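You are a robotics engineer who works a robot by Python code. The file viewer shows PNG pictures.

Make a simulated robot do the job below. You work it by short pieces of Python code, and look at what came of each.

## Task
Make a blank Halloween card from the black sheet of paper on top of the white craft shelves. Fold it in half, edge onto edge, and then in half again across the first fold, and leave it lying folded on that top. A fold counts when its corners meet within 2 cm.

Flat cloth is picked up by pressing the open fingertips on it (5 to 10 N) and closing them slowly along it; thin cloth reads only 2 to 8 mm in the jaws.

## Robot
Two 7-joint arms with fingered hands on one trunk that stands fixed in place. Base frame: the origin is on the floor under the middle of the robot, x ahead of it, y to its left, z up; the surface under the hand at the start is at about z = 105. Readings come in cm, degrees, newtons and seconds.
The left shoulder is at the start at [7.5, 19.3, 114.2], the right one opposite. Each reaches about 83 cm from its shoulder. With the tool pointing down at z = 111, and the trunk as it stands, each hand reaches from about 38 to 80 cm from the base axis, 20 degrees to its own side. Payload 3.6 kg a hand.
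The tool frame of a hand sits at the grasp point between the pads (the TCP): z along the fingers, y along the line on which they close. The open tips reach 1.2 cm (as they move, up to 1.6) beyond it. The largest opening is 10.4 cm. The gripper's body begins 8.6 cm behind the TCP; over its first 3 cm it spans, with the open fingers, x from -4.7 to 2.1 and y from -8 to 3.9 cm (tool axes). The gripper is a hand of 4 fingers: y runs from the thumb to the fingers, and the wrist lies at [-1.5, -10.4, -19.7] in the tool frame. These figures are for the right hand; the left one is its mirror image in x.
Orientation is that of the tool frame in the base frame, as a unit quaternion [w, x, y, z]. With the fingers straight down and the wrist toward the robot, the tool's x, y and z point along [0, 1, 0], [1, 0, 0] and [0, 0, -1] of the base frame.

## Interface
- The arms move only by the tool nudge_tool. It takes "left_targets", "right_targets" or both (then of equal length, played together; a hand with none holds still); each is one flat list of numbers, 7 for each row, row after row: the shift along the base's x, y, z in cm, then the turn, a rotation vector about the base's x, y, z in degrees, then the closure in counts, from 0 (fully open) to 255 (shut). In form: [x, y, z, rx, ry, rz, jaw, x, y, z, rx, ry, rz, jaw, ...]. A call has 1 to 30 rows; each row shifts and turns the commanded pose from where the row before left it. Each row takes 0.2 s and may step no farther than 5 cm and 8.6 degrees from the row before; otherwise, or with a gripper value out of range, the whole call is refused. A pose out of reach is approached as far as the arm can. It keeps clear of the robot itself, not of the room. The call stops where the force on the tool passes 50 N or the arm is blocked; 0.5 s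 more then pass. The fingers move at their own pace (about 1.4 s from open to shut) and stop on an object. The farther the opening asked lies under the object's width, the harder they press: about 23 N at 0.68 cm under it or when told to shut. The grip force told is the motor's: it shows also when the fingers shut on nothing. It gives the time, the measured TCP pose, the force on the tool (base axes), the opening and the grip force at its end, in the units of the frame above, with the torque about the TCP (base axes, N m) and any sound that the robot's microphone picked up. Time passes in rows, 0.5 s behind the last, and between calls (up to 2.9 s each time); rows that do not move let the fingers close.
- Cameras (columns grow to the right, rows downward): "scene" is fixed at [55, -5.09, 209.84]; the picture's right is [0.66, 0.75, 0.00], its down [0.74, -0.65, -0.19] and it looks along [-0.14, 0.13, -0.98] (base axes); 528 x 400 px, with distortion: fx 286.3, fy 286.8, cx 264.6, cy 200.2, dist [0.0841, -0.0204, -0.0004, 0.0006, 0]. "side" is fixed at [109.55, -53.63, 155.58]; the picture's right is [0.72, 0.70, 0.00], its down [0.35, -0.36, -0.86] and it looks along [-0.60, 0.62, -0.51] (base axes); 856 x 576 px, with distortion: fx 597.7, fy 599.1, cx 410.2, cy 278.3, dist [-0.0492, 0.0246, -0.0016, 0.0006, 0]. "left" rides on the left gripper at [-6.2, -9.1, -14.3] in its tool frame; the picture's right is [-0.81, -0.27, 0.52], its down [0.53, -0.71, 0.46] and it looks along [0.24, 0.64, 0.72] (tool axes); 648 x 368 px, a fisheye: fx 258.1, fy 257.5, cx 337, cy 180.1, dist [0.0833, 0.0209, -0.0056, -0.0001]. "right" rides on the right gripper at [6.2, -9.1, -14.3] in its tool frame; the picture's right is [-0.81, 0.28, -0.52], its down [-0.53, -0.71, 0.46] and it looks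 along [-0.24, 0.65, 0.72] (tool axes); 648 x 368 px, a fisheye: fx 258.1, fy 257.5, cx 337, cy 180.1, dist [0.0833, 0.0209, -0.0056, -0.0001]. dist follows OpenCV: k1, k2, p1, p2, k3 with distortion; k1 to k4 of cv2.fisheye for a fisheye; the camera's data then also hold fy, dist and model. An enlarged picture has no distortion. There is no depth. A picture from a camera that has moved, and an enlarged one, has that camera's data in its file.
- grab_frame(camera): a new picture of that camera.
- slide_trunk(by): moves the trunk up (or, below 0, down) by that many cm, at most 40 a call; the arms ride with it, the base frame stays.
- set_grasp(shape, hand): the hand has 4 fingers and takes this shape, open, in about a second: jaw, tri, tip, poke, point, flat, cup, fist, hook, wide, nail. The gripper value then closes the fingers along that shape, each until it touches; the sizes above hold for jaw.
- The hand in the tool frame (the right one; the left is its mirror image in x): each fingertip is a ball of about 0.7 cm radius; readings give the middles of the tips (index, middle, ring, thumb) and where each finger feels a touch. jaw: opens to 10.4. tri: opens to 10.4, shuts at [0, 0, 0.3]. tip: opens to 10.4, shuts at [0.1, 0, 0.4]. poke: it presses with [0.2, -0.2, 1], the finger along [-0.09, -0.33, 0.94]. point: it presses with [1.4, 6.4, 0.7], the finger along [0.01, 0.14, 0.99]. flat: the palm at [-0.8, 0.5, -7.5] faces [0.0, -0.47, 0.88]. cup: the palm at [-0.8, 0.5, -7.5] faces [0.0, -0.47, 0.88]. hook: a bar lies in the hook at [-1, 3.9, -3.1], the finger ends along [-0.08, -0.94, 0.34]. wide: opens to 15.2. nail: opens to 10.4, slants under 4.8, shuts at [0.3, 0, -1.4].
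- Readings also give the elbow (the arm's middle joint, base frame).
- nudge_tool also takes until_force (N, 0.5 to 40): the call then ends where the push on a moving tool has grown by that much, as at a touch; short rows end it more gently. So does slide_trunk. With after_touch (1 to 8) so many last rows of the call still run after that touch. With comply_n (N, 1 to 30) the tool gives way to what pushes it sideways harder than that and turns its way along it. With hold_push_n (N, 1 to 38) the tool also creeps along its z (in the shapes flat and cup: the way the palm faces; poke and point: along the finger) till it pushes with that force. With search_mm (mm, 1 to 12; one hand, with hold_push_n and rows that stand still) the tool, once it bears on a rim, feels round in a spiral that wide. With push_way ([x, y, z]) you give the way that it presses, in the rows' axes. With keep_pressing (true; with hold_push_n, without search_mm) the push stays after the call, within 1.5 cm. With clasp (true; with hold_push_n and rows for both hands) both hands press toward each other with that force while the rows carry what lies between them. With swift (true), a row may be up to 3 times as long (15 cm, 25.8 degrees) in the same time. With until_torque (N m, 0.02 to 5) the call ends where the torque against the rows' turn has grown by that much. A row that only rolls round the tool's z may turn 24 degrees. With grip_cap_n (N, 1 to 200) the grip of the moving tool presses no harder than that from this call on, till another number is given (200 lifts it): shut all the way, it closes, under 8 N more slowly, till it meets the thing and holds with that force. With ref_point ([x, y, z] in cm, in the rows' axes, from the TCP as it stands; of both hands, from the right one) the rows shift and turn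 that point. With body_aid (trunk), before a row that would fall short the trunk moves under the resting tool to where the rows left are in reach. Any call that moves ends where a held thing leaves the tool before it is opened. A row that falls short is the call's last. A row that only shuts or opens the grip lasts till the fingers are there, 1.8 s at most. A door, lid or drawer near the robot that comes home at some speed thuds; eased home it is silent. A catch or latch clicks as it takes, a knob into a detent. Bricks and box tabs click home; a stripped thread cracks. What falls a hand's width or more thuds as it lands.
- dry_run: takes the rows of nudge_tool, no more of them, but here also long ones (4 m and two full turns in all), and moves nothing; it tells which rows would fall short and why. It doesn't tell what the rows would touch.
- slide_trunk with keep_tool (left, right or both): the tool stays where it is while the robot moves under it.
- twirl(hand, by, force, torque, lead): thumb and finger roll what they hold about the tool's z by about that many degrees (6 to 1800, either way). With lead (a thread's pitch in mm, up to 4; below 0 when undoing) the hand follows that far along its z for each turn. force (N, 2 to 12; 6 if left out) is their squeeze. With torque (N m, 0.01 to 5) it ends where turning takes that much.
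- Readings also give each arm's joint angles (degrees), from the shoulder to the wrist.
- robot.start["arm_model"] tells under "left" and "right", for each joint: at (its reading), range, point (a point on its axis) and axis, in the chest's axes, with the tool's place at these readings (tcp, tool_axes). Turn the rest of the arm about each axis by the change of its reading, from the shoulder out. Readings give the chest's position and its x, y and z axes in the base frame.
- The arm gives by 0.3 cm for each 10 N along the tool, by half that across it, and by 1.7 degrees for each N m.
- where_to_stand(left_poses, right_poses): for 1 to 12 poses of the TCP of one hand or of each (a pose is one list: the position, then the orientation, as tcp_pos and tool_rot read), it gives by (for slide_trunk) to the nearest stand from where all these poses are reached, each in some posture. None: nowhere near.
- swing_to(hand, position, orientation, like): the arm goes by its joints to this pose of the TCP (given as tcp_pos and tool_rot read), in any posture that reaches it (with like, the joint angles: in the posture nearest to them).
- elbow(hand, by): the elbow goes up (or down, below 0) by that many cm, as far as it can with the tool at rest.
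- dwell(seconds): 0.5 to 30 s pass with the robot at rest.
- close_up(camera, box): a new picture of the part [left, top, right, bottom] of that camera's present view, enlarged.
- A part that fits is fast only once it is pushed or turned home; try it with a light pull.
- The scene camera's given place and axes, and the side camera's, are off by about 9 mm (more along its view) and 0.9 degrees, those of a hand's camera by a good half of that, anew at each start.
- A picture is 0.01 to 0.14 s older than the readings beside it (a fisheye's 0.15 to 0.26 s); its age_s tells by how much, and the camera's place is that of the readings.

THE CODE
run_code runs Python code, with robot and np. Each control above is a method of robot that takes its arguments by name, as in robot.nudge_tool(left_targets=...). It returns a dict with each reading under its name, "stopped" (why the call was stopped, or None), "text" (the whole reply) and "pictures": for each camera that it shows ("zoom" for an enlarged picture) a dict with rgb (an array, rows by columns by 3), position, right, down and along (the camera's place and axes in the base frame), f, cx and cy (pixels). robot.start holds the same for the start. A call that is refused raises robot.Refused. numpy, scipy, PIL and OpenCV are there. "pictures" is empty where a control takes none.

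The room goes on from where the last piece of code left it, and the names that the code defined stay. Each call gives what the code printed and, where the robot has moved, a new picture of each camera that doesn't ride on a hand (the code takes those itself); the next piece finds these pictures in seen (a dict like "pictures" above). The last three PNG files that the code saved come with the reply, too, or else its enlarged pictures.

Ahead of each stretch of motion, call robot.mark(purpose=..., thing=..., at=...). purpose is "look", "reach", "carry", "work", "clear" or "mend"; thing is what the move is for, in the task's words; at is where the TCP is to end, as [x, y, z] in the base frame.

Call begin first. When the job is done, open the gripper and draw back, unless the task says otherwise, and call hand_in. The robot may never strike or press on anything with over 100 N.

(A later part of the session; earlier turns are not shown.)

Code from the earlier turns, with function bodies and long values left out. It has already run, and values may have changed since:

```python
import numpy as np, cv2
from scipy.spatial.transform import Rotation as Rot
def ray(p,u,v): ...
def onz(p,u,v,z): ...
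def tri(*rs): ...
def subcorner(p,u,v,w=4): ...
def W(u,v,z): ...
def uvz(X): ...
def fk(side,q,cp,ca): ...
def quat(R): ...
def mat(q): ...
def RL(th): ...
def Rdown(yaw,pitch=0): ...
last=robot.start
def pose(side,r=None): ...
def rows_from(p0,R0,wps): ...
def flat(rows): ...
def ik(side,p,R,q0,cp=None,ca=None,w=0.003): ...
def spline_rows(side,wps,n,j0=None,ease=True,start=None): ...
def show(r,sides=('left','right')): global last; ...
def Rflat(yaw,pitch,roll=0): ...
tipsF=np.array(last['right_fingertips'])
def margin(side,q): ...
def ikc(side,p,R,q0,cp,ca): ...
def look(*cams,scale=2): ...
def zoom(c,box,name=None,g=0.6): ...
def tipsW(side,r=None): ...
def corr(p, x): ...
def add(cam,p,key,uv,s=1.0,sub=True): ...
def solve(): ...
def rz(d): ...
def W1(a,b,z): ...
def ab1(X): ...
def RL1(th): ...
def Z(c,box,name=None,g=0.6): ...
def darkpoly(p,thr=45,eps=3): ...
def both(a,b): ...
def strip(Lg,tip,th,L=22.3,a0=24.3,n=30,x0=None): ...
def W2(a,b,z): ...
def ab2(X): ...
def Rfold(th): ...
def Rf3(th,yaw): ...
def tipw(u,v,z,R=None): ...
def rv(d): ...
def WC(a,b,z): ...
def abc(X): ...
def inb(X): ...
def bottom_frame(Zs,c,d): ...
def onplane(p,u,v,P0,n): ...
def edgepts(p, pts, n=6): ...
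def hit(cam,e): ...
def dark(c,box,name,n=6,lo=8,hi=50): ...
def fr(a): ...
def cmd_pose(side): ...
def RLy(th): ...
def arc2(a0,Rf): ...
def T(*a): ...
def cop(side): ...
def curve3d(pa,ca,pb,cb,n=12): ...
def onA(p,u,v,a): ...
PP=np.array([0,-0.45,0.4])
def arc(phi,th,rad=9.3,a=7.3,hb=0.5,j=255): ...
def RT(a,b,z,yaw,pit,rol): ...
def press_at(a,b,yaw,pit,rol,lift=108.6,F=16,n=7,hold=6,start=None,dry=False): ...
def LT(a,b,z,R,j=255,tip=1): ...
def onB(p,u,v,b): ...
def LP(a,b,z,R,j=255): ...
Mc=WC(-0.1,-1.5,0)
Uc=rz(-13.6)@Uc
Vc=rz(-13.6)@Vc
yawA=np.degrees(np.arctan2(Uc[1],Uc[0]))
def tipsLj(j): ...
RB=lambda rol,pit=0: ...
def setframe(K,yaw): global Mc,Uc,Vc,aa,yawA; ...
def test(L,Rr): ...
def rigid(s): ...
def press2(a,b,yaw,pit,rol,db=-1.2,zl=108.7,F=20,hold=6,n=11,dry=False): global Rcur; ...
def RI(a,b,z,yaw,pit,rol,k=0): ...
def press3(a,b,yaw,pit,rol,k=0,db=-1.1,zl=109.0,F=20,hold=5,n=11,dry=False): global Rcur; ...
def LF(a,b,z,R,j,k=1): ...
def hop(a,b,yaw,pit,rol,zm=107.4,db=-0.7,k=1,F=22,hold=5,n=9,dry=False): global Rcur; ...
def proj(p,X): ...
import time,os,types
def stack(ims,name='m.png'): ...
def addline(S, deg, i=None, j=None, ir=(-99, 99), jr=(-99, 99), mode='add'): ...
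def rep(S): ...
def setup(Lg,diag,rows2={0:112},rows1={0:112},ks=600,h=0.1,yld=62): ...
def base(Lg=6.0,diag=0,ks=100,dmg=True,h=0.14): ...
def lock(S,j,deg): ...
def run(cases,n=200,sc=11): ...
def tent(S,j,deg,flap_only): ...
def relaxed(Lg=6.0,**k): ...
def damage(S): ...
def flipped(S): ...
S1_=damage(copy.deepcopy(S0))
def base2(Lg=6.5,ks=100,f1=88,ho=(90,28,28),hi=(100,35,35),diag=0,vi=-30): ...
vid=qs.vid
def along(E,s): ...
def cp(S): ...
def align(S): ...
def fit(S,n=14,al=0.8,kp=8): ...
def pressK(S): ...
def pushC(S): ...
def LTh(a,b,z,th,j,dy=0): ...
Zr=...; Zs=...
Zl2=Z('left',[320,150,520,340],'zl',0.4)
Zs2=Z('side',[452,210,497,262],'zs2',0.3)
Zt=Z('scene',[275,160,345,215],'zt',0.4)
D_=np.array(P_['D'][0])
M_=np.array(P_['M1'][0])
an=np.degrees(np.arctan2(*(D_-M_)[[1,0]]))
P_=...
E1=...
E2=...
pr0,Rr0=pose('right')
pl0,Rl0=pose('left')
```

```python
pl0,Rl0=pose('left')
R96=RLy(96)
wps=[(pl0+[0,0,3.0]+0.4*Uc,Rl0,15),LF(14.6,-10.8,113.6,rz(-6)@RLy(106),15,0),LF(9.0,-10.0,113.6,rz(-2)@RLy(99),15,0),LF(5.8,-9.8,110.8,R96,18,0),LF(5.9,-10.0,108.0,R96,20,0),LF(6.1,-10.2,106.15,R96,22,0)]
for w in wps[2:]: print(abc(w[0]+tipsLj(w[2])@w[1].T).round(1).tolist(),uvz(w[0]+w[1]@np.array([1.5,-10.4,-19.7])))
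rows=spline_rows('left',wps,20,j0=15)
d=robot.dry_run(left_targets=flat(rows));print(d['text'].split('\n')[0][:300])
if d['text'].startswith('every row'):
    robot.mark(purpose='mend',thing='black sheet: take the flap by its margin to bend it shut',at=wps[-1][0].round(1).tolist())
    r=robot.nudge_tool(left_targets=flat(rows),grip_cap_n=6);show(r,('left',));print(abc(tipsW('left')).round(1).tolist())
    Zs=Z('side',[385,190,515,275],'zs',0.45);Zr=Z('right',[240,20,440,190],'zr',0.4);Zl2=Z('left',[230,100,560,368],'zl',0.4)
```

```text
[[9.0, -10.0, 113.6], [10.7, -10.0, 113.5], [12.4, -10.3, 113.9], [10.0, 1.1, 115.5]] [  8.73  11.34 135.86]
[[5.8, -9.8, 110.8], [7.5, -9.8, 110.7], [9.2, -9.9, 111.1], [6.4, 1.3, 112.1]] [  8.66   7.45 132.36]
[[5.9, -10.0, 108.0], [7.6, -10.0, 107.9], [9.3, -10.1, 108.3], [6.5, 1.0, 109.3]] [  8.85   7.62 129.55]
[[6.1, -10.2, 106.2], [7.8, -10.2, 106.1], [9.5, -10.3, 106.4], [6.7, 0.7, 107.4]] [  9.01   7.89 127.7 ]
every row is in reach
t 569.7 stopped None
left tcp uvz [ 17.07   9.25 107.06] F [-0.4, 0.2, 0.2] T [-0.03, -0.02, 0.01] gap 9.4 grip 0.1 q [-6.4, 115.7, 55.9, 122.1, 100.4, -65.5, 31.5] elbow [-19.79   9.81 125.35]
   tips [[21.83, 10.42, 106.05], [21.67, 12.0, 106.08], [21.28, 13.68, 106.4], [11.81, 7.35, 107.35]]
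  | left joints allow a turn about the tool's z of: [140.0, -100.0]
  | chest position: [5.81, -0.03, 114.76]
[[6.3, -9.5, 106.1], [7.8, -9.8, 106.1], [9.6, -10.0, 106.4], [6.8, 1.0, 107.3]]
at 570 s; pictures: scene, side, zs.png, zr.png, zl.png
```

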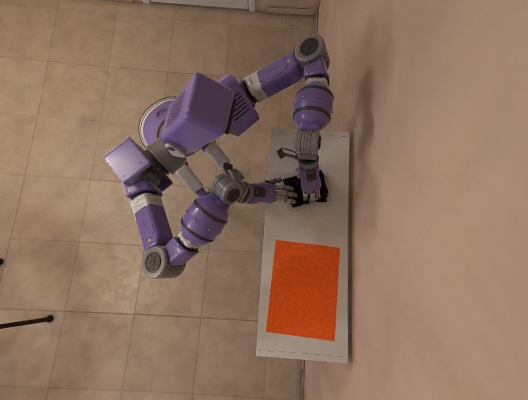

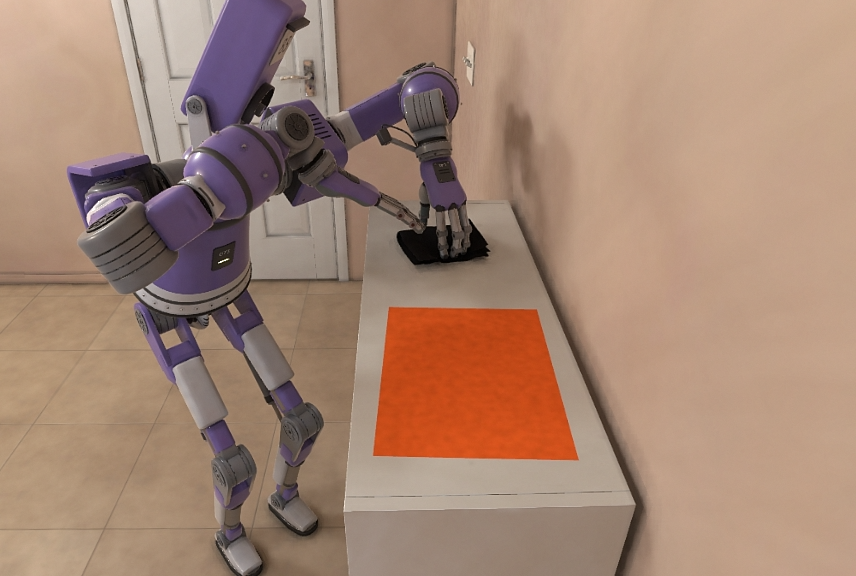

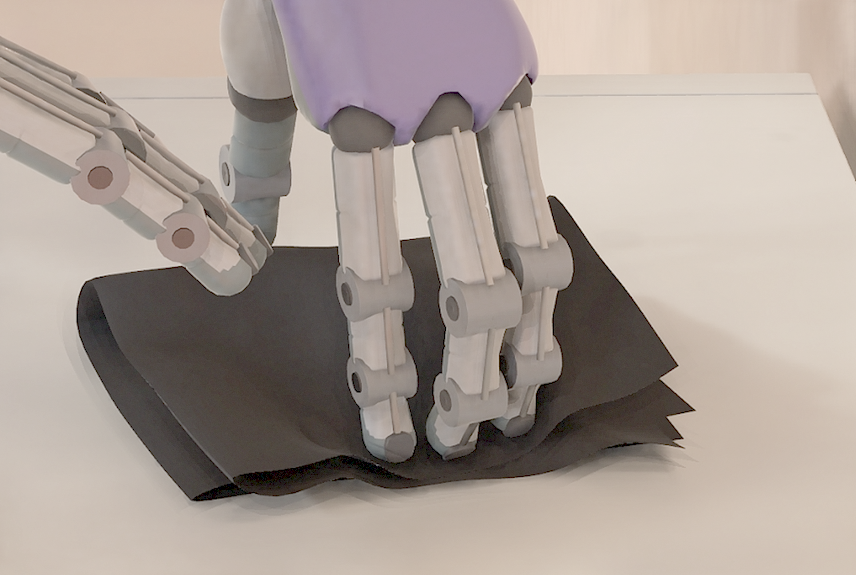

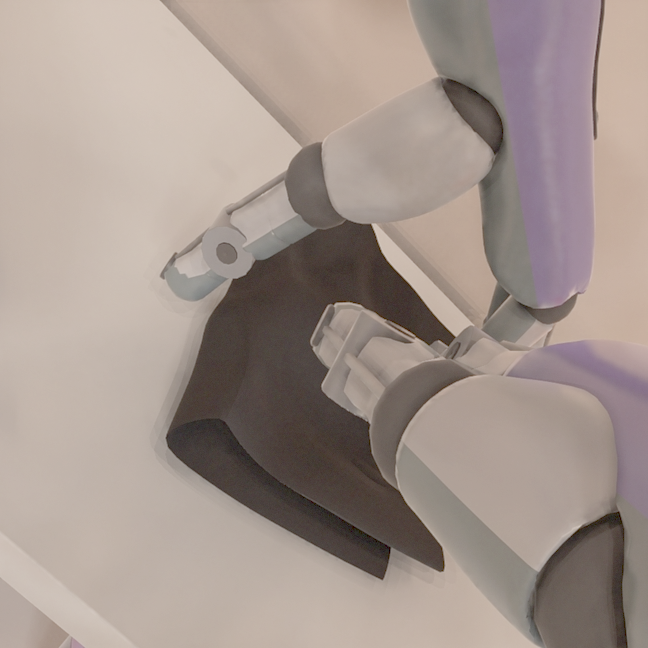

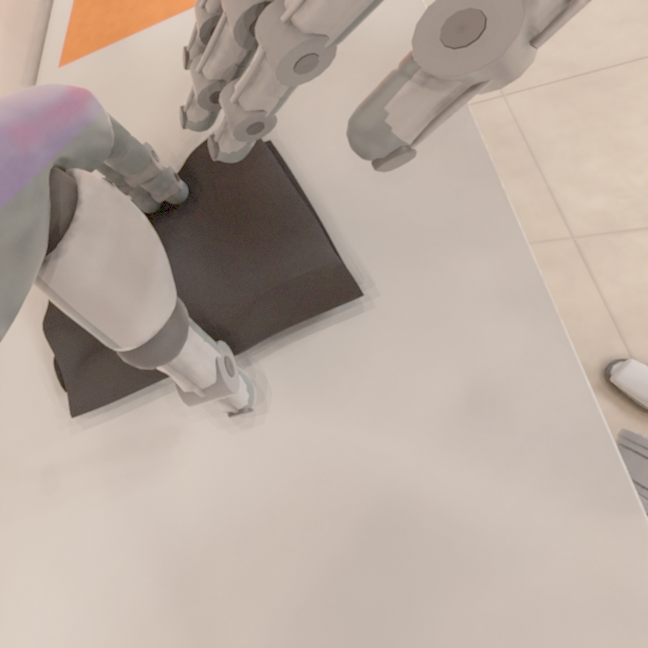

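```python
print('K',T((Zs,77,315),(Zr,167,440),(Zl2,364,295)))
print('hinge',curve3d(Zr,[(167,440),(185,395),(205,335),(228,295)],Zl2,[(364,295),(320,313),(280,332),(240,355),(165,378),(72,417)],6).round(1).tolist())
print([abc(onz(Zl2,u,v,106.5)).round(1).tolist() for u,v in ((280,332),(240,355),(165,378),(72,417))])
print('C',[abc(onz(Zs,678,367,z)).round(1).tolist() for z in (106.5,107.5)],'D',abc(onz(Zs,695,410,105.1)).round(1),'M2',T((Zs,232,479),(Zr,444,571)),'M1',T((Zs,190,500),(Zr,384,579)))
print(last['left_fingertips'])
```

```text
K ([0.6, -0.3, 106.3], [0.18, 0.17, 0.29])
hinge [[2.3, -0.7, 104.6, 0.2], [2.2, -0.4, 106.2, 0.2], [2.0, -0.1, 107.6, 0.2], [45.1, -9.2, 74.4, 0.1], [33.9, -6.2, 86.5, 0.1], [1.7, 0.5, 111.2, 0.2]]
[[4.0, -0.2, 106.5], [6.0, -0.1, 106.5], [9.7, -0.7, 106.5], [15.3, -1.1, 106.5]]
C [[14.6, -10.2, 106.5], [13.6, -11.9, 107.5]] D [ 15.2 -10.3 105.1] M2 ([0.6, -11.5, 106.7], [0.1, 0.1]) M1 ([0.2, -9.8, 105.3], [0.11, 0.11])
[[-0.48, 4.96, 0.45], [1.07, 5.33, 0.38], [2.78, 5.48, 0.03], [-0.04, -5.59, 0.35]]
at 570 s; pictures: none, as the robot has not moved
```

```python
pL,RLc=pose('left');tip=tipsW('left')[1]
ax=Rot.from_matrix(RLy(92.5)@RLy(96).T).as_rotvec(degrees=True)
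rows=[[0,0,-0.1]+list(ax/2)+[22]]*2+[[0]*6+[22]]+[list(Vc*dx)+[0,0,0,j] for dx,j in ((0.05,34),(0.1,47),(0.15,60),(0.26,73),(0.27,86),(0.27,100))]+[[0]*6+[100]]
robot.mark(purpose='mend',thing='black sheet: bow the flap toward the spine',at=(pL+1.1*Vc).round(1).tolist())
r=robot.nudge_tool(left_targets=flat(rows),ref_point=[float(x) for x in tip-pL],hold_push_n=4,push_way=[0,0,-1],grip_cap_n=8);show(r,('left',));print(abc(tipsW('left')).round(1).tolist())
Zs=Z('side',[385,190,515,275],'zs',0.45);Zr=Z('right',[240,20,440,190],'zr',0.4);Zl2=Z('left',[230,100,560,368],'zl',0.4)
```

```text
t 572.6 stopped None
left tcp uvz [ 16.05   8.87 106.55] F [-1.5, 0.4, 4.8] T [-0.01, -0.15, -0.02] gap 7.23 grip 7.8 q [-4.7, 110.1, 54.9, 127.5, 95.8, -64.0, 33.3] elbow [-21.87   9.71 123.61]
   tips [[19.94, 9.65, 105.97], [20.38, 11.64, 105.91], [19.04, 12.82, 106.36], [12.28, 7.49, 106.42]]
  | left joints allow a turn about the tool's z of: [160.0, -120.0]
  | chest position: [5.77, -0.04, 114.76]
[[6.2, -7.4, 106.0], [7.9, -8.5, 105.9], [9.5, -7.6, 106.4], [6.7, 0.5, 106.4]]
at 573 s; pictures: scene, side, zs.png, zr.png, zl.png
```

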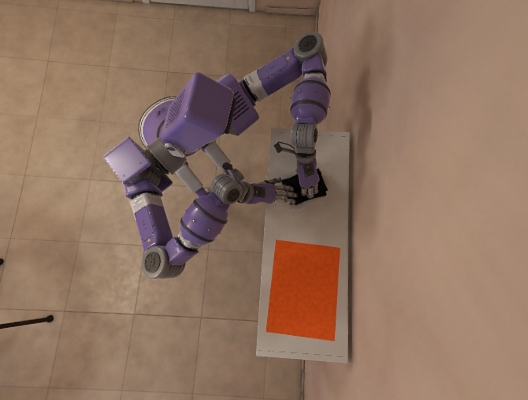

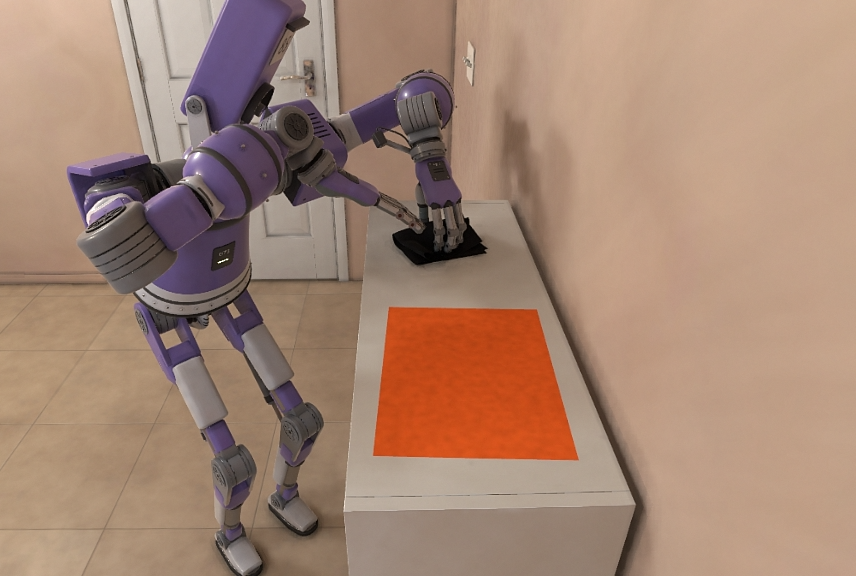

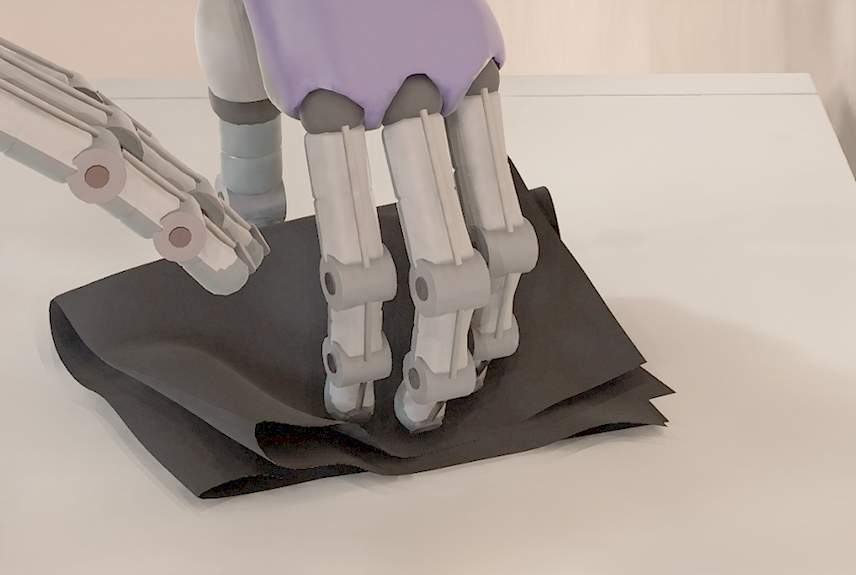

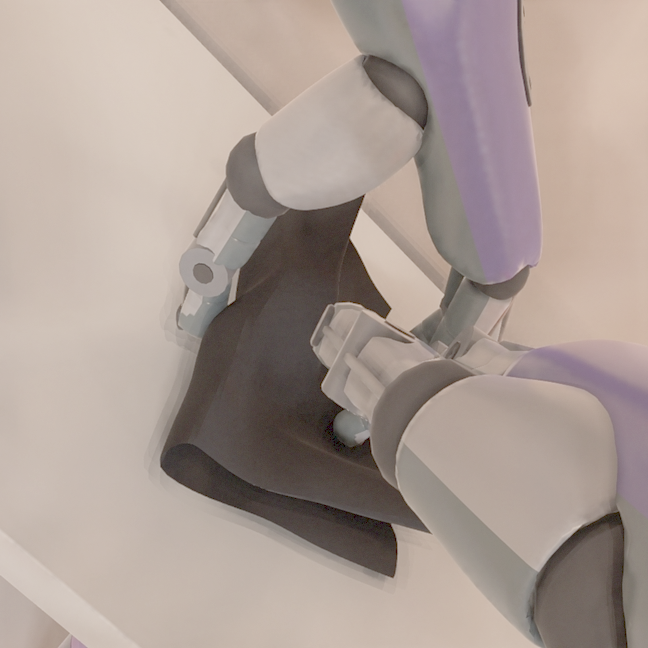

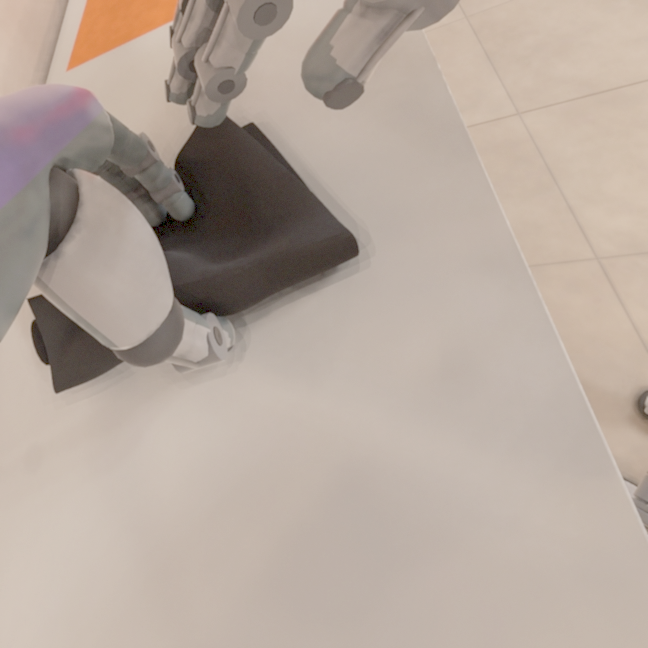

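```python
E3=np.array([[0.6,-11.0,107.7],[2.1,-11.1,107.0],[3.7,-11.2,106.9],[5.4,-11.2,106.3],[7.0,-11.3,106.1],[8.7,-11.5,106.0],[10.3,-11.8,105.9],[11.7,-12.2,106.3],[13.3,-12.6,105.8]])
tg={}
for k,p in enumerate(along(E1[::-1],np.arange(10)*1.25)): tg[vid(-12,9-k)]=p
for k,p in enumerate(along(E2,np.arange(12)/12)): tg[vid(-k,9)]=p
for k,p in enumerate(along(E3,np.arange(13)/12)): tg[vid(k,9)]=p
tg[vid(0,9)]=np.array([0.25,-11.0,2.9]);tg[vid(0,-9)]=np.array([0.0,-10.0,1.1]);tg[vid(-12,-9)]=np.array([15.2,-10.0,0]);tg[vid(12,-9)]=np.array([14.0,-11.6,0.2])
tg[vid(0,-1)]=np.array([0.3,-0.2,0.9]);tg[vid(0,-5)]=np.array([0,-5,1.0]);tg[vid(0,4)]=np.array([0.4,-5.0,2.2]);tg[vid(0,1)]=np.array([0.4,-1.6,2.5]);tg[vid(-12,-1)]=np.array([15.0,-0.4,1.2])
tg[vid(-3,-9)]=np.array([3.7,-10,0]);tg[vid(2,-9)]=np.array([2.4,-10.3,1.8])
def base3(Lg,ks,diag=1):
    S=setup(Lg,diag,{0:100,1:28,-1:28},{0:102},ks=ks,h=0.12,yld=27)
    addline(S,15,i=1,jr=(0,9));addline(S,-15,i=1,jr=(-9,0))
    tent(S,5,60,True);S.it(30,plastic=False);addline(S,0,j=5,mode='set');s1,so=S.sg
    for j,vo,vi_ in zip((-2,-1,0,1),(12,102,22,22),(12,102,25,25)):
        S.th0[S.line(j=j,ir=(-12,0))]=so*np.radians(vo);S.th0[S.line(j=j,ir=(0,12))]=-so*np.radians(vi_)
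    addline(S,-15,j=0,ir=(-12,-8),mode='set');addline(S,-5,j=1,ir=(-12,-8),mode='set');addline(S,58,j=3,ir=(-12,-8));addline(S,-12,j=5,ir=(-12,-7));addline(S,-22,i=-7,jr=(5,9))
    S.it(60,plastic=False);return S
t=time.time();cases=[]
SFs={}
for Lg,ks in ((5.5,40),(5.5,150)):
    S=base3(Lg,ks);print(align(S),rep(S)[0]);S=fit(S,10,kp=5);SFs[ks]=S
    print('max elastic',np.degrees(np.abs(S.ang(S.X)[0]-S.th0)).max().round(),(np.degrees(np.abs(S.ang(S.X)[0]-S.th0))>27).sum())
    Pk=pressK(S);cases+=[('fit',S),('K pressed',Pk)]
run(cases,60,sc=12)
```

```text
2.25 {'A': [14.4, -9.9, 0.1], 'B': [14.3, -11.8, 0.1], 'C': [14.5, -11.3, 1.2], 'D': [14.5, -9.5, -0.0], 'M1': [-0.7, -9.2, 0.1], 'M2': [-0.5, -11.4, 2.1], 'K': [-0.5, 0.0, 2.0], 'Ho': [14.7, -0.3, 1.4], 'Hi': [14.8, -0.6, 1.4]}
1.58 1.14 0.98 0.91 0.87 0.84 0.82 0.81 0.8 0.78 
max elastic 68.0 17
2.04 {'A': [14.3, -9.9, 0.1], 'B': [14.2, -11.9, 0.1], 'C': [14.6, -11.3, 1.7], 'D': [14.6, -9.5, -0.0], 'M1': [-0.7, -9.3, 0.1], 'M2': [-0.5, -11.3, 2.7], 'K': [-0.5, 0.0, 1.8], 'Ho': [14.7, -0.2, 1.3], 'Hi': [14.7, -0.6, 1.4]}
1.45 1.14 1.01 0.95 0.91 0.88 0.86 0.84 0.83 0.82 
max elastic 72.0 20
fit 0 0.0 0 {'A': [14.5, -10.3, 0.1], 'B': [14.3, -12.0, 0.9], 'C': [13.9, -10.8, 6.5], 'D': [14.7, -9.9, -0.0], 'M1': [-0.4, -9.6, 0.4], 'M2': [-0.5, -11.2, 2.9]}
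      {'AD': 0.5, 'BC': 5.7, 'AB': 1.9, 'CD': 6.6, 'BD': 2.3, 'AC': 6.4, 'MM': 3.0, 'top': np.float64(6.5)}
K pressed 2 0.0 0 {'A': [14.6, -10.2, 0.1], 'B': [14.7, -12.1, 0.9], 'C': [13.7, -11.7, 4.6], 'D': [14.6, -9.9, -0.0], 'M1': [-0.6, -9.4, 0.1], 'M2': [-0.4, -11.7, 0.9]}
      {'AD': 0.3, 'BC': 3.9, 'AB': 2.1, 'CD': 5.0, 'BD': 2.4, 'AC': 4.8, 'MM': 2.4, 'top': np.float64(4.6)}
fit 59 0.02 4 {'A': [14.4, -10.4, 0.1], 'B': [14.3, -11.9, 0.8], 'C': [14.1, -10.8, 6.4], 'D': [14.7, -9.9, -0.0], 'M1': [-0.5, -9.6, 0.4], 'M2': [-0.5, -11.2, 3.2]}
      {'AD': 0.6, 'BC': 5.7, 'AB': 1.7, 'CD': 6.5, 'BD': 2.2, 'AC': 6.3, 'MM': 3.2, 'top': np.float64(6.4)}
K pressed 59 0.03 7 {'A': [14.5, -10.2, 0.1], 'B': [14.7, -12.0, 0.9], 'C': [13.9, -11.7, 4.4], 'D': [14.6, -9.9, -0.0], 'M1': [-0.6, -9.4, 0.1], 'M2': [-0.4, -11.7, 1.2]}
      {'AD': 0.3, 'BC': 3.6, 'AB': 2.0, 'CD': 4.8, 'BD': 2.3, 'AC': 4.6, 'MM': 2.6, 'top': np.float64(4.4)}
at 573 s; pictures: m.png
```

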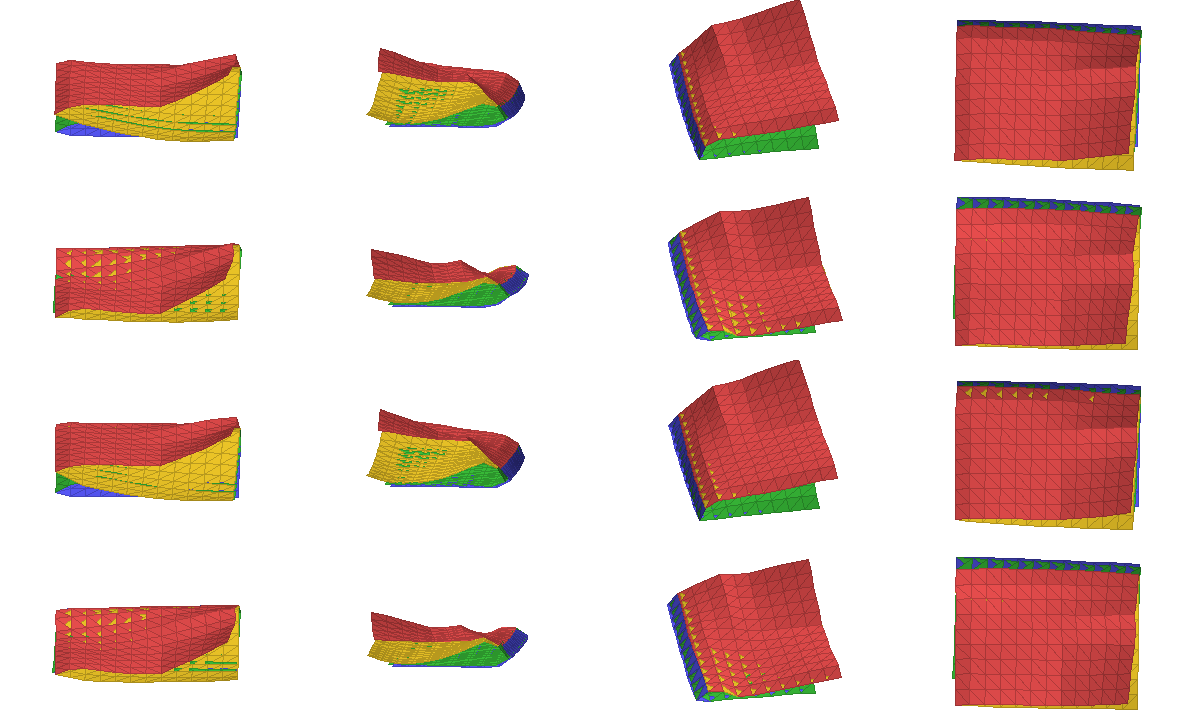

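```python
def flipped(S):
    S=cp(S);X=S.X.copy();X[:,2]*=-1;X[:,1]*=-1;X[:,2]-=X[:,2].min();S.X=X;return S
cases=[('flip40',flipped(SFs[40])),('flip150',flipped(SFs[150])),('flip first fit',flipped(S1_))]
S=base3(7,60);align(S);S=fit(S,10,kp=10);SFs['7']=S
cases+=[('fit7',cp(S)),('flip7',flipped(S))]
run(cases,200,sc=12)
```

```text
1.16 1.02 0.94 0.9 0.87 0.85 0.83 0.82 0.8 0.79 
flip40 64 0.0 3 {'A': [14.6, 10.1, 1.4], 'B': [14.4, 12.1, 0.0], 'C': [14.4, 11.7, -0.0], 'D': [15.2, 8.9, 2.8], 'M1': [0.2, 9.4, 3.5], 'M2': [-0.7, 11.4, 0.9]}
      {'AD': 1.9, 'BC': 0.4, 'AB': 2.4, 'CD': 4.0, 'BD': 4.3, 'AC': 2.1, 'MM': 3.4, 'top': np.float64(4.1)}
flip150 199 0.01 12 {'A': [14.5, 10.1, 1.4], 'B': [14.3, 12.1, 0.0], 'C': [14.5, 11.7, -0.0], 'D': [15.1, 8.9, 2.9], 'M1': [0.1, 9.3, 3.8], 'M2': [-0.7, 11.4, 0.6]}
      {'AD': 2.0, 'BC': 0.4, 'AB': 2.4, 'CD': 4.1, 'BD': 4.4, 'AC': 2.1, 'MM': 3.9, 'top': np.float64(4.4)}
flip first fit 42 0.0 14 {'A': [15.1, 11.5, 1.3], 'B': [15.1, 11.4, 0.3], 'C': [15.2, 11.0, 0.2], 'D': [15.3, 10.9, 3.2], 'M1': [0.3, 11.1, 3.8], 'M2': [0.3, 11.4, 0.2]}
      {'AD': 2.0, 'BC': 0.4, 'AB': 1.0, 'CD': 3.0, 'BD': 2.9, 'AC': 1.2, 'MM': 3.6, 'top': np.float64(4.6)}
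fit7 0 0.0 15 {'A': [14.4, -10.3, 0.1], 'B': [14.3, -12.0, 1.1], 'C': [14.1, -10.8, 6.3], 'D': [14.7, -9.9, -0.0], 'M1': [-0.4, -9.6, 0.3], 'M2': [-0.5, -11.2, 3.1]}
      {'AD': 0.5, 'BC': 5.3, 'AB': 2.0, 'CD': 6.4, 'BD': 2.4, 'AC': 6.2, 'MM': 3.2, 'top': np.float64(6.3)}
flip7 199 0.0 23 {'A': [14.4, 10.3, 2.6], 'B': [14.4, 12.2, 0.5], 'C': [14.5, 11.7, -0.0], 'D': [14.8, 8.9, 5.2], 'M1': [-0.2, 9.3, 3.7], 'M2': [-0.6, 11.4, 0.7]}
      {'AD': 3.0, 'BC': 0.7, 'AB': 2.8, 'CD': 5.9, 'BD': 5.8, 'AC': 3.0, 'MM': 3.7, 'top': np.float64(5.2)}
at 573 s; pictures: m.png
```

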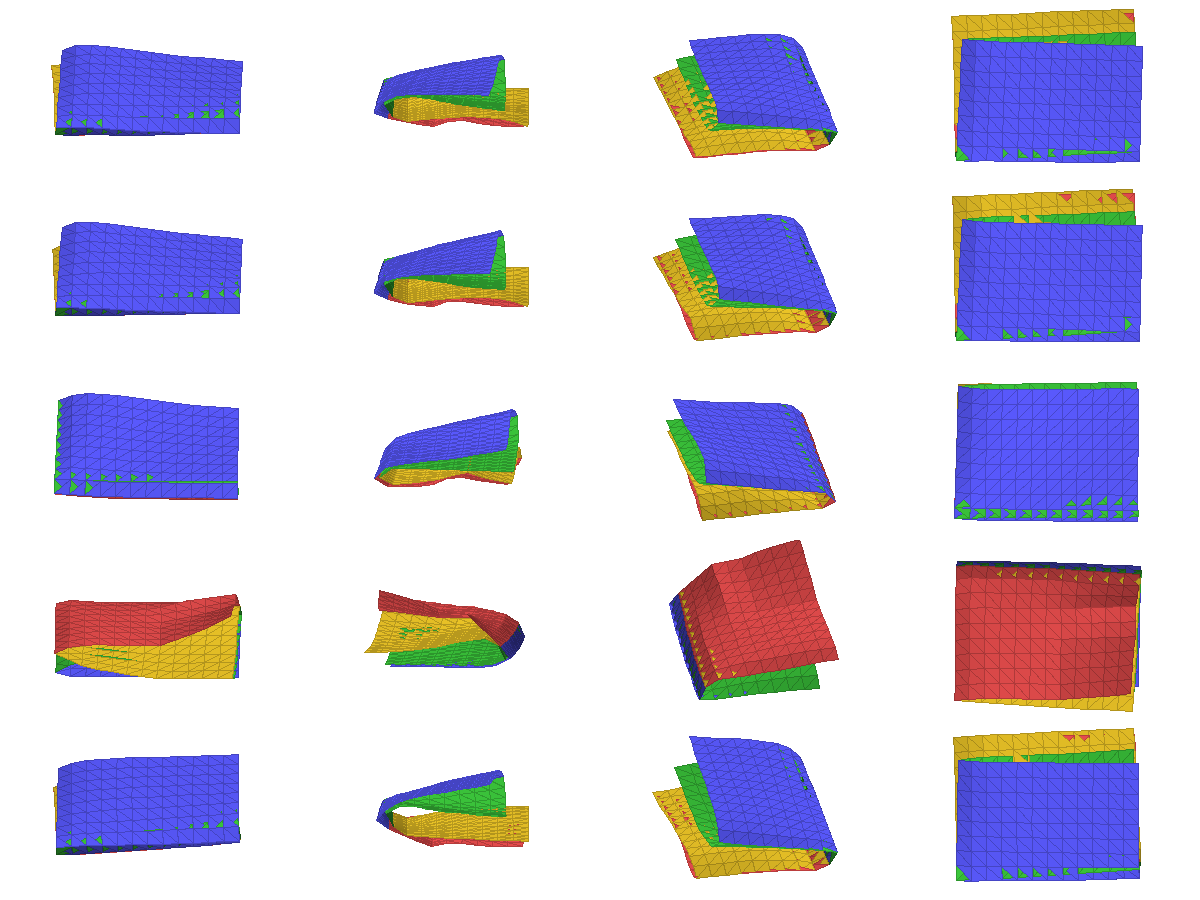

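```python
src=open('qs.py').read().replace("if plastic: s.th0=np.clip(s.th0,th-s.yld,th+s.yld)","if plastic: s.th0=np.clip(np.clip(s.th0,th-s.Y,th+s.Y),-s.cap,s.cap)")
open('qs.py','w').write(src);qs=types.ModuleType('qs');exec(src,qs.__dict__)
def prep(S,yld=27,cap=105):
    S=cp(S);S.Y=np.maximum(np.radians(yld),np.abs(S.ang(S.X)[0]-S.th0)*1.02);S.cap=np.radians(cap)
    big=np.abs(S.th0)>np.radians(70);S.Y[big]=np.maximum(S.Y[big],np.radians(yld));return S
def layer(S): return np.where(S.J<-1,np.where(S.I<0,0,1),np.where(S.I>0,2,3))
def edgebend(S,p,n,ang=90,r=0.25):
    # all layers: near the line the stack is pressed flat, beyond it it is wrapped down over an edge
    S=prep(S);S.kp=S.kc*0.05;p=np.array(p,float);n=np.array(n,float)/np.linalg.norm(n);L=layer(S)
    x=np.abs(S.I)*qs.H+S.X[vid(0,-9),0];y=np.where(S.J<=-1,-(-1-S.J)*qs.H,-(S.J+1)*qs.H+0.8)+S.X[vid(0,-9),1]+10.17
    F=np.stack([x,y],1);s=(F-p)@n;zone=np.where((s>-2.6)&(np.abs(S.J+1)>2))[0];X0=S.X.copy();h=L*S.h
    def tgt(t):
        t=np.radians(t);so=np.maximum(s,0);si=np.minimum(s,0)
        d=si+so*np.cos(t)+h*np.sin(t)*(s>0);z=-so*np.sin(t)+h*np.where(s>0,np.cos(t),1)
        return np.c_[F+np.outer(d-s,n),z]
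    Tt=tgt(0)
    for f in np.linspace(0.15,1,7):
        S.pins={v:X0[v]+(Tt[v]-X0[v])*f for v in zone};S.it(5,mx=0.3)
    S.X[:,2]+=8;S.g=0
    for t in np.linspace(0,ang,11):
        Tt=tgt(t)+[0,0,8];S.pins={v:Tt[v] for v in zone};S.it(4,mx=0.4)
    S.pins={v:Tt[v] for v in zone if s[v]<=0};S.it(15,mx=0.3);S.pins={};S.g=1
    S.X[:,2]-=S.X[:,2].min();return S
t=time.time()
cases=[]
for key in (40,'7'):
    cases+=[(f'{key} parallel 6.4',edgebend(SFs[key],(0,-5.75),(0,-1))),(f'{key} parallel 3.8',edgebend(SFs[key],(0,-8.3),(0,-1))),(f'{key} diag',edgebend(SFs[key],(10.5,-7.2),(1,-1)))]
print(time.time()-t)
run(cases,220,sc=12)
```

```text
40.991769552230835
40 parallel 6.4 64 0.0 4 {'A': [14.7, -9.1, 0.1], 'B': [14.6, -10.9, 0.4], 'C': [14.4, -10.5, 4.2], 'D': [14.8, -8.9, -0.0], 'M1': [-0.4, -8.8, 0.3], 'M2': [-0.4, -10.7, 2.0]}
      {'AD': 0.2, 'BC': 3.8, 'AB': 1.8, 'CD': 4.5, 'BD': 2.0, 'AC': 4.3, 'MM': 2.5, 'top': np.float64(4.2)}
40 parallel 3.8 41 0.0 6 {'A': [14.7, -9.7, 0.0], 'B': [14.6, -11.5, 0.2], 'C': [14.4, -10.8, 4.9], 'D': [14.9, -9.4, 0.0], 'M1': [-0.3, -9.5, 0.3], 'M2': [-0.4, -11.3, 2.1]}
      {'AD': 0.4, 'BC': 4.8, 'AB': 1.8, 'CD': 5.1, 'BD': 2.1, 'AC': 5.0, 'MM': 2.5, 'top': np.float64(4.9)}
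40 diag 78 0.0 10 {'A': [14.7, -9.5, 0.1], 'B': [14.7, -11.1, 0.9], 'C': [14.4, -10.6, 4.9], 'D': [14.8, -9.2, -0.0], 'M1': [-0.4, -9.5, 0.3], 'M2': [-0.3, -11.3, 2.3]}
      {'AD': 0.3, 'BC': 4.0, 'AB': 1.8, 'CD': 5.1, 'BD': 2.1, 'AC': 4.9, 'MM': 2.7, 'top': np.float64(4.9)}
7 parallel 6.4 69 0.0 14 {'A': [14.6, -9.4, 0.0], 'B': [14.6, -11.0, 0.9], 'C': [14.5, -10.3, 5.1], 'D': [14.8, -9.0, -0.0], 'M1': [-0.4, -9.0, 0.3], 'M2': [-0.3, -10.7, 2.6]}
      {'AD': 0.4, 'BC': 4.3, 'AB': 1.8, 'CD': 5.3, 'BD': 2.2, 'AC': 5.2, 'MM': 2.9, 'top': np.float64(5.1)}
7 parallel 3.8 48 0.0 17 {'A': [14.7, -9.9, 0.1], 'B': [14.6, -11.6, 0.9], 'C': [14.5, -10.6, 5.7], 'D': [14.9, -9.5, -0.0], 'M1': [-0.3, -9.6, 0.3], 'M2': [-0.3, -11.3, 2.8]}
      {'AD': 0.5, 'BC': 4.9, 'AB': 1.9, 'CD': 5.8, 'BD': 2.3, 'AC': 5.6, 'MM': 3.0, 'top': np.float64(5.7)}
7 diag 80 0.0 21 {'A': [14.7, -9.6, 0.1], 'B': [14.7, -11.3, 0.9], 'C': [14.5, -10.5, 5.6], 'D': [14.9, -9.3, -0.0], 'M1': [-0.3, -9.7, 0.3], 'M2': [-0.2, -11.4, 2.8]}
      {'AD': 0.4, 'BC': 4.8, 'AB': 1.9, 'CD': 5.7, 'BD': 2.2, 'AC': 5.6, 'MM': 3.0, 'top': np.float64(5.6)}
at 573 s; pictures: m.png
```

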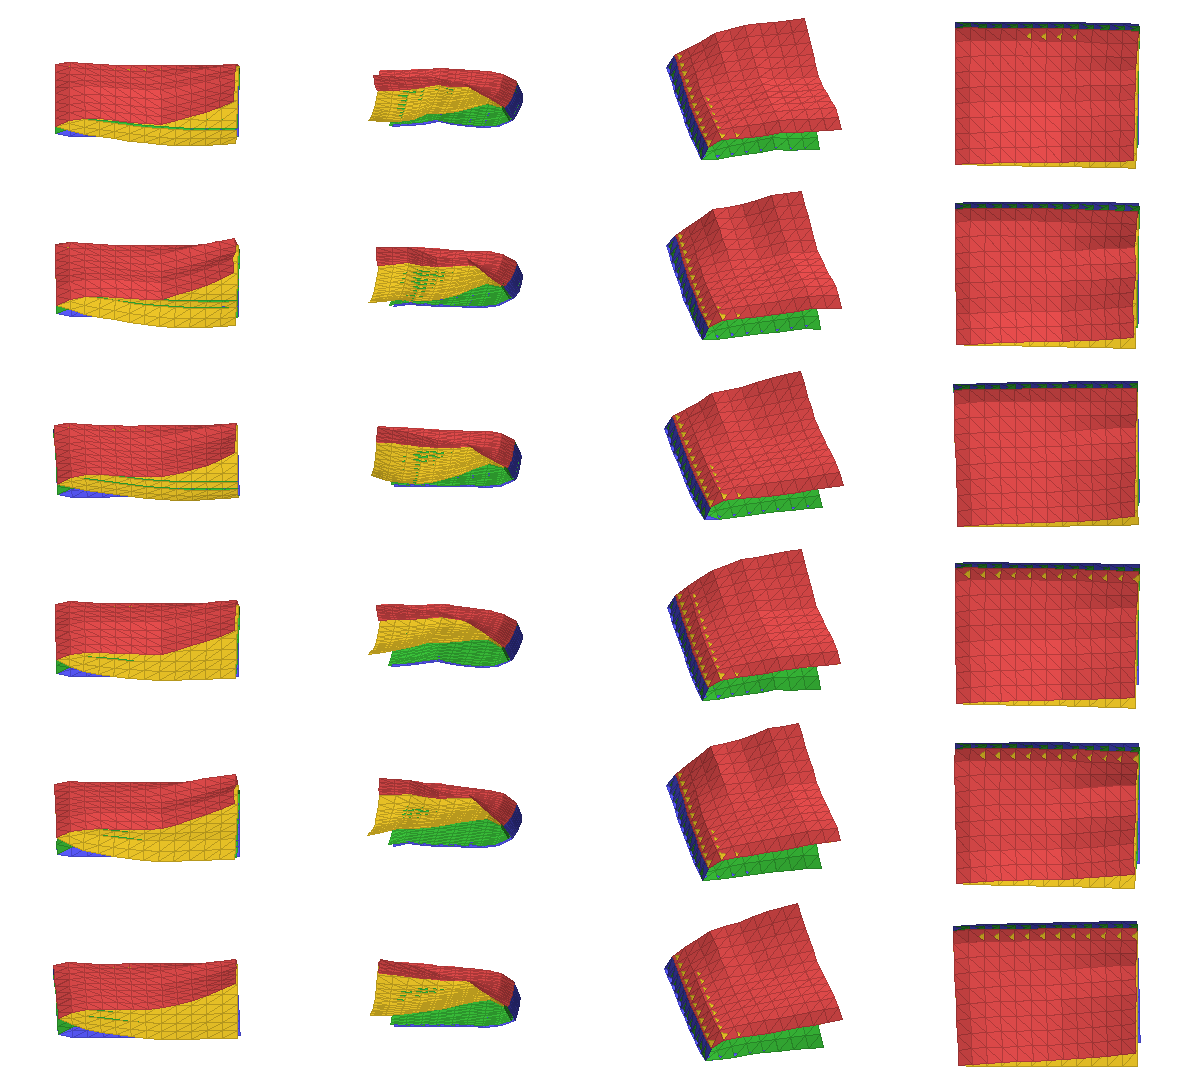

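```python
def mtn(S):
    a,b=S.hg[:,0],S.hg[:,1];mi=S.I[a]+S.I[b];mj=S.J[a]+S.J[b]
    return np.degrees(S.th0)*S.sg[0]*np.where(mi<0,1,-1)*np.where(mj>0,1,-1)
S=SFs[40];m_=mtn(S)
print('lines along b (i=-1..-11), rows j=9..2');print(np.array([[m_[S.line(i=i,jr=(j-0.6,j-0.4))][0] for i in range(-1,-12,-1)] for j in range(9,1,-1)]).round().astype(int))
print('lines along a (j=8..1), cols i=-1..-12');print(np.array([[m_[S.line(j=j,ir=(i+0.4,i+0.6))][0] for i in range(-1,-13,-1)] for j in range(8,0,-1)]).round().astype(int))
cases=[]
for key in (40,'7'):
    S=cp(SFs[key]);addline(S,35,i=-7,jr=(5,9),mode='set');addline(S,25,i=-8,jr=(5,9),mode='set');cases.append((f'{key} b-line',S))
    S=cp(SFs[key]);addline(S,105,j=3,ir=(-12,-6),mode='set');cases.append((f'{key} ridge open half',S))
    S=cp(SFs[key]);addline(S,105,j=3,ir=(-9,-5),mode='set');addline(S,105,j=3,ir=(-12,-9),mode='set');addline(S,25,j=2,ir=(-12,-5),mode='set');addline(S,25,j=4,ir=(-12,-5),mode='set');cases.append((f'{key} ridge wide',S))
    S=cp(SFs[key])
    for j in (0,1,2,3): addline(S,25,j=j if j else 0,ir=(-12,0),mode='set') if j else None
    S.th0[S.line(j=0,ir=(-12,0))]=S.sg[1]*np.radians(25);cases.append((f'{key} rolled rows',S))
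run(cases,120,sc=12)
```

```text
lines along b (i=-1..-11), rows j=9..2
[[  0  -1  -2  -4  -5  -6 -31  -7  -6  -5  -3]
 [ -1  -1  -2  -3  -5  -6 -31  -7  -7  -6  -4]
 [ -1  -1  -2  -3  -4  -6 -30  -7  -7  -6  -4]
 [ -1  -1  -2  -3  -4  -6 -30  -7  -7  -7  -5]
 [ -1  -1  -2  -3  -4  -6  -7  -7  -7  -8  -7]
 [  0  -1  -2  -3  -4  -5  -6  -6  -7  -8  -7]
 [  0  -1  -1  -2  -4  -5  -6  -7  -6  -6  -5]
 [  0   0  -1  -1  -3  -4  -5  -6  -5  -5  -4]]
lines along a (j=8..1), cols i=-1..-12
[[  1   1   1   1   0   0   0   0   0   0   1   1]
 [  0   0   0   0   0   0   0   0   0   0   1   1]
 [  0   0   0   0   0   0   0  -1  -1  -1   0   1]
 [  0   0   0   0   0  -1  -1 -14 -14 -14 -13 -12]
 [  0   0   0  -1  -1  -1  -1  -2  -3  -3  -3  -2]
 [  0   0   0  -1  -1  -1  -1  -1  56  55  53  50]
 [  1   1   1   0  -1  -2  -3  -4  -5  -6  -7  -8]
 [ 25  25  24  24  23  22  20  18 -12 -14 -16 -18]]
40 b-line 13 0.0 1 {'A': [14.5, -10.3, 0.1], 'B': [14.3, -11.9, 0.9], 'C': [14.4, -11.1, 5.3], 'D': [14.7, -9.9, -0.0], 'M1': [-0.5, -9.6, 0.4], 'M2': [-0.5, -11.2, 2.9]}
      {'AD': 0.5, 'BC': 4.5, 'AB': 1.8, 'CD': 5.4, 'BD': 2.2, 'AC': 5.3, 'MM': 3.0, 'top': np.float64(5.3)}
40 ridge open half 16 0.0 2 {'A': [14.4, -10.4, 0.1], 'B': [14.3, -12.0, 0.9], 'C': [14.6, -10.3, 5.1], 'D': [14.6, -10.1, -0.0], 'M1': [-0.5, -9.5, 0.4], 'M2': [-0.3, -11.1, 3.5]}
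      {'AD': 0.4, 'BC': 4.5, 'AB': 1.8, 'CD': 5.1, 'BD': 2.1, 'AC': 5.0, 'MM': 3.5, 'top': np.float64(5.1)}
40 ridge wide 28 0.0 4 {'A': [14.4, -10.5, 0.1], 'B': [14.2, -11.9, 0.9], 'C': [14.9, -10.0, 3.4], 'D': [14.6, -10.2, -0.0], 'M1': [-0.5, -9.5, 0.4], 'M2': [-0.1, -10.9, 3.7]}
      {'AD': 0.4, 'BC': 3.2, 'AB': 1.6, 'CD': 3.4, 'BD': 2.0, 'AC': 3.4, 'MM': 3.6, 'top': np.float64(4.8)}
40 rolled rows 28 0.0 5 {'A': [14.6, -10.2, 0.1], 'B': [14.4, -11.7, 0.8], 'C': [14.1, -11.4, 3.4], 'D': [14.7, -10.0, -0.0], 'M1': [-0.5, -9.6, 0.4], 'M2': [-0.5, -11.1, 2.4]}
      {'AD': 0.2, 'BC': 2.6, 'AB': 1.7, 'CD': 3.7, 'BD': 1.9, 'AC': 3.5, 'MM': 2.5, 'top': np.float64(3.4)}
7 b-line 12 0.0 6 {'A': [14.4, -10.4, 0.1], 'B': [14.3, -12.0, 1.0], 'C': [14.4, -11.1, 5.2], 'D': [14.7, -9.9, -0.0], 'M1': [-0.4, -9.6, 0.3], 'M2': [-0.5, -11.2, 3.1]}
      {'AD': 0.6, 'BC': 4.3, 'AB': 1.8, 'CD': 5.3, 'BD': 2.4, 'AC': 5.1, 'MM': 3.2, 'top': np.float64(5.2)}
7 ridge open half 22 0.0 7 {'A': [14.4, -10.5, 0.1], 'B': [14.2, -12.1, 0.9], 'C': [14.6, -10.4, 4.8], 'D': [14.7, -10.1, -0.0], 'M1': [-0.5, -9.6, 0.4], 'M2': [-0.3, -11.1, 3.6]}
      {'AD': 0.5, 'BC': 4.3, 'AB': 1.8, 'CD': 4.8, 'BD': 2.2, 'AC': 4.7, 'MM': 3.5, 'top': np.float64(4.8)}
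7 ridge wide 34 0.0 9 {'A': [14.3, -10.6, 0.1], 'B': [14.1, -12.1, 0.7], 'C': [14.9, -10.1, 3.2], 'D': [14.6, -10.2, -0.0], 'M1': [-0.6, -9.6, 0.4], 'M2': [-0.2, -11.0, 3.8]}
      {'AD': 0.5, 'BC': 3.3, 'AB': 1.6, 'CD': 3.2, 'BD': 2.1, 'AC': 3.2, 'MM': 3.7, 'top': np.float64(4.8)}
7 rolled rows 26 0.0 10 {'A': [14.5, -10.3, 0.1], 'B': [14.4, -11.8, 0.8], 'C': [14.2, -11.3, 3.8], 'D': [14.7, -10.0, -0.0], 'M1': [-0.5, -9.6, 0.4], 'M2': [-0.5, -11.1, 2.6]}
      {'AD': 0.4, 'BC': 3.0, 'AB': 1.7, 'CD': 4.0, 'BD': 2.0, 'AC': 3.8, 'MM': 2.7, 'top': np.float64(3.8)}
at 573 s; pictures: m.png
```

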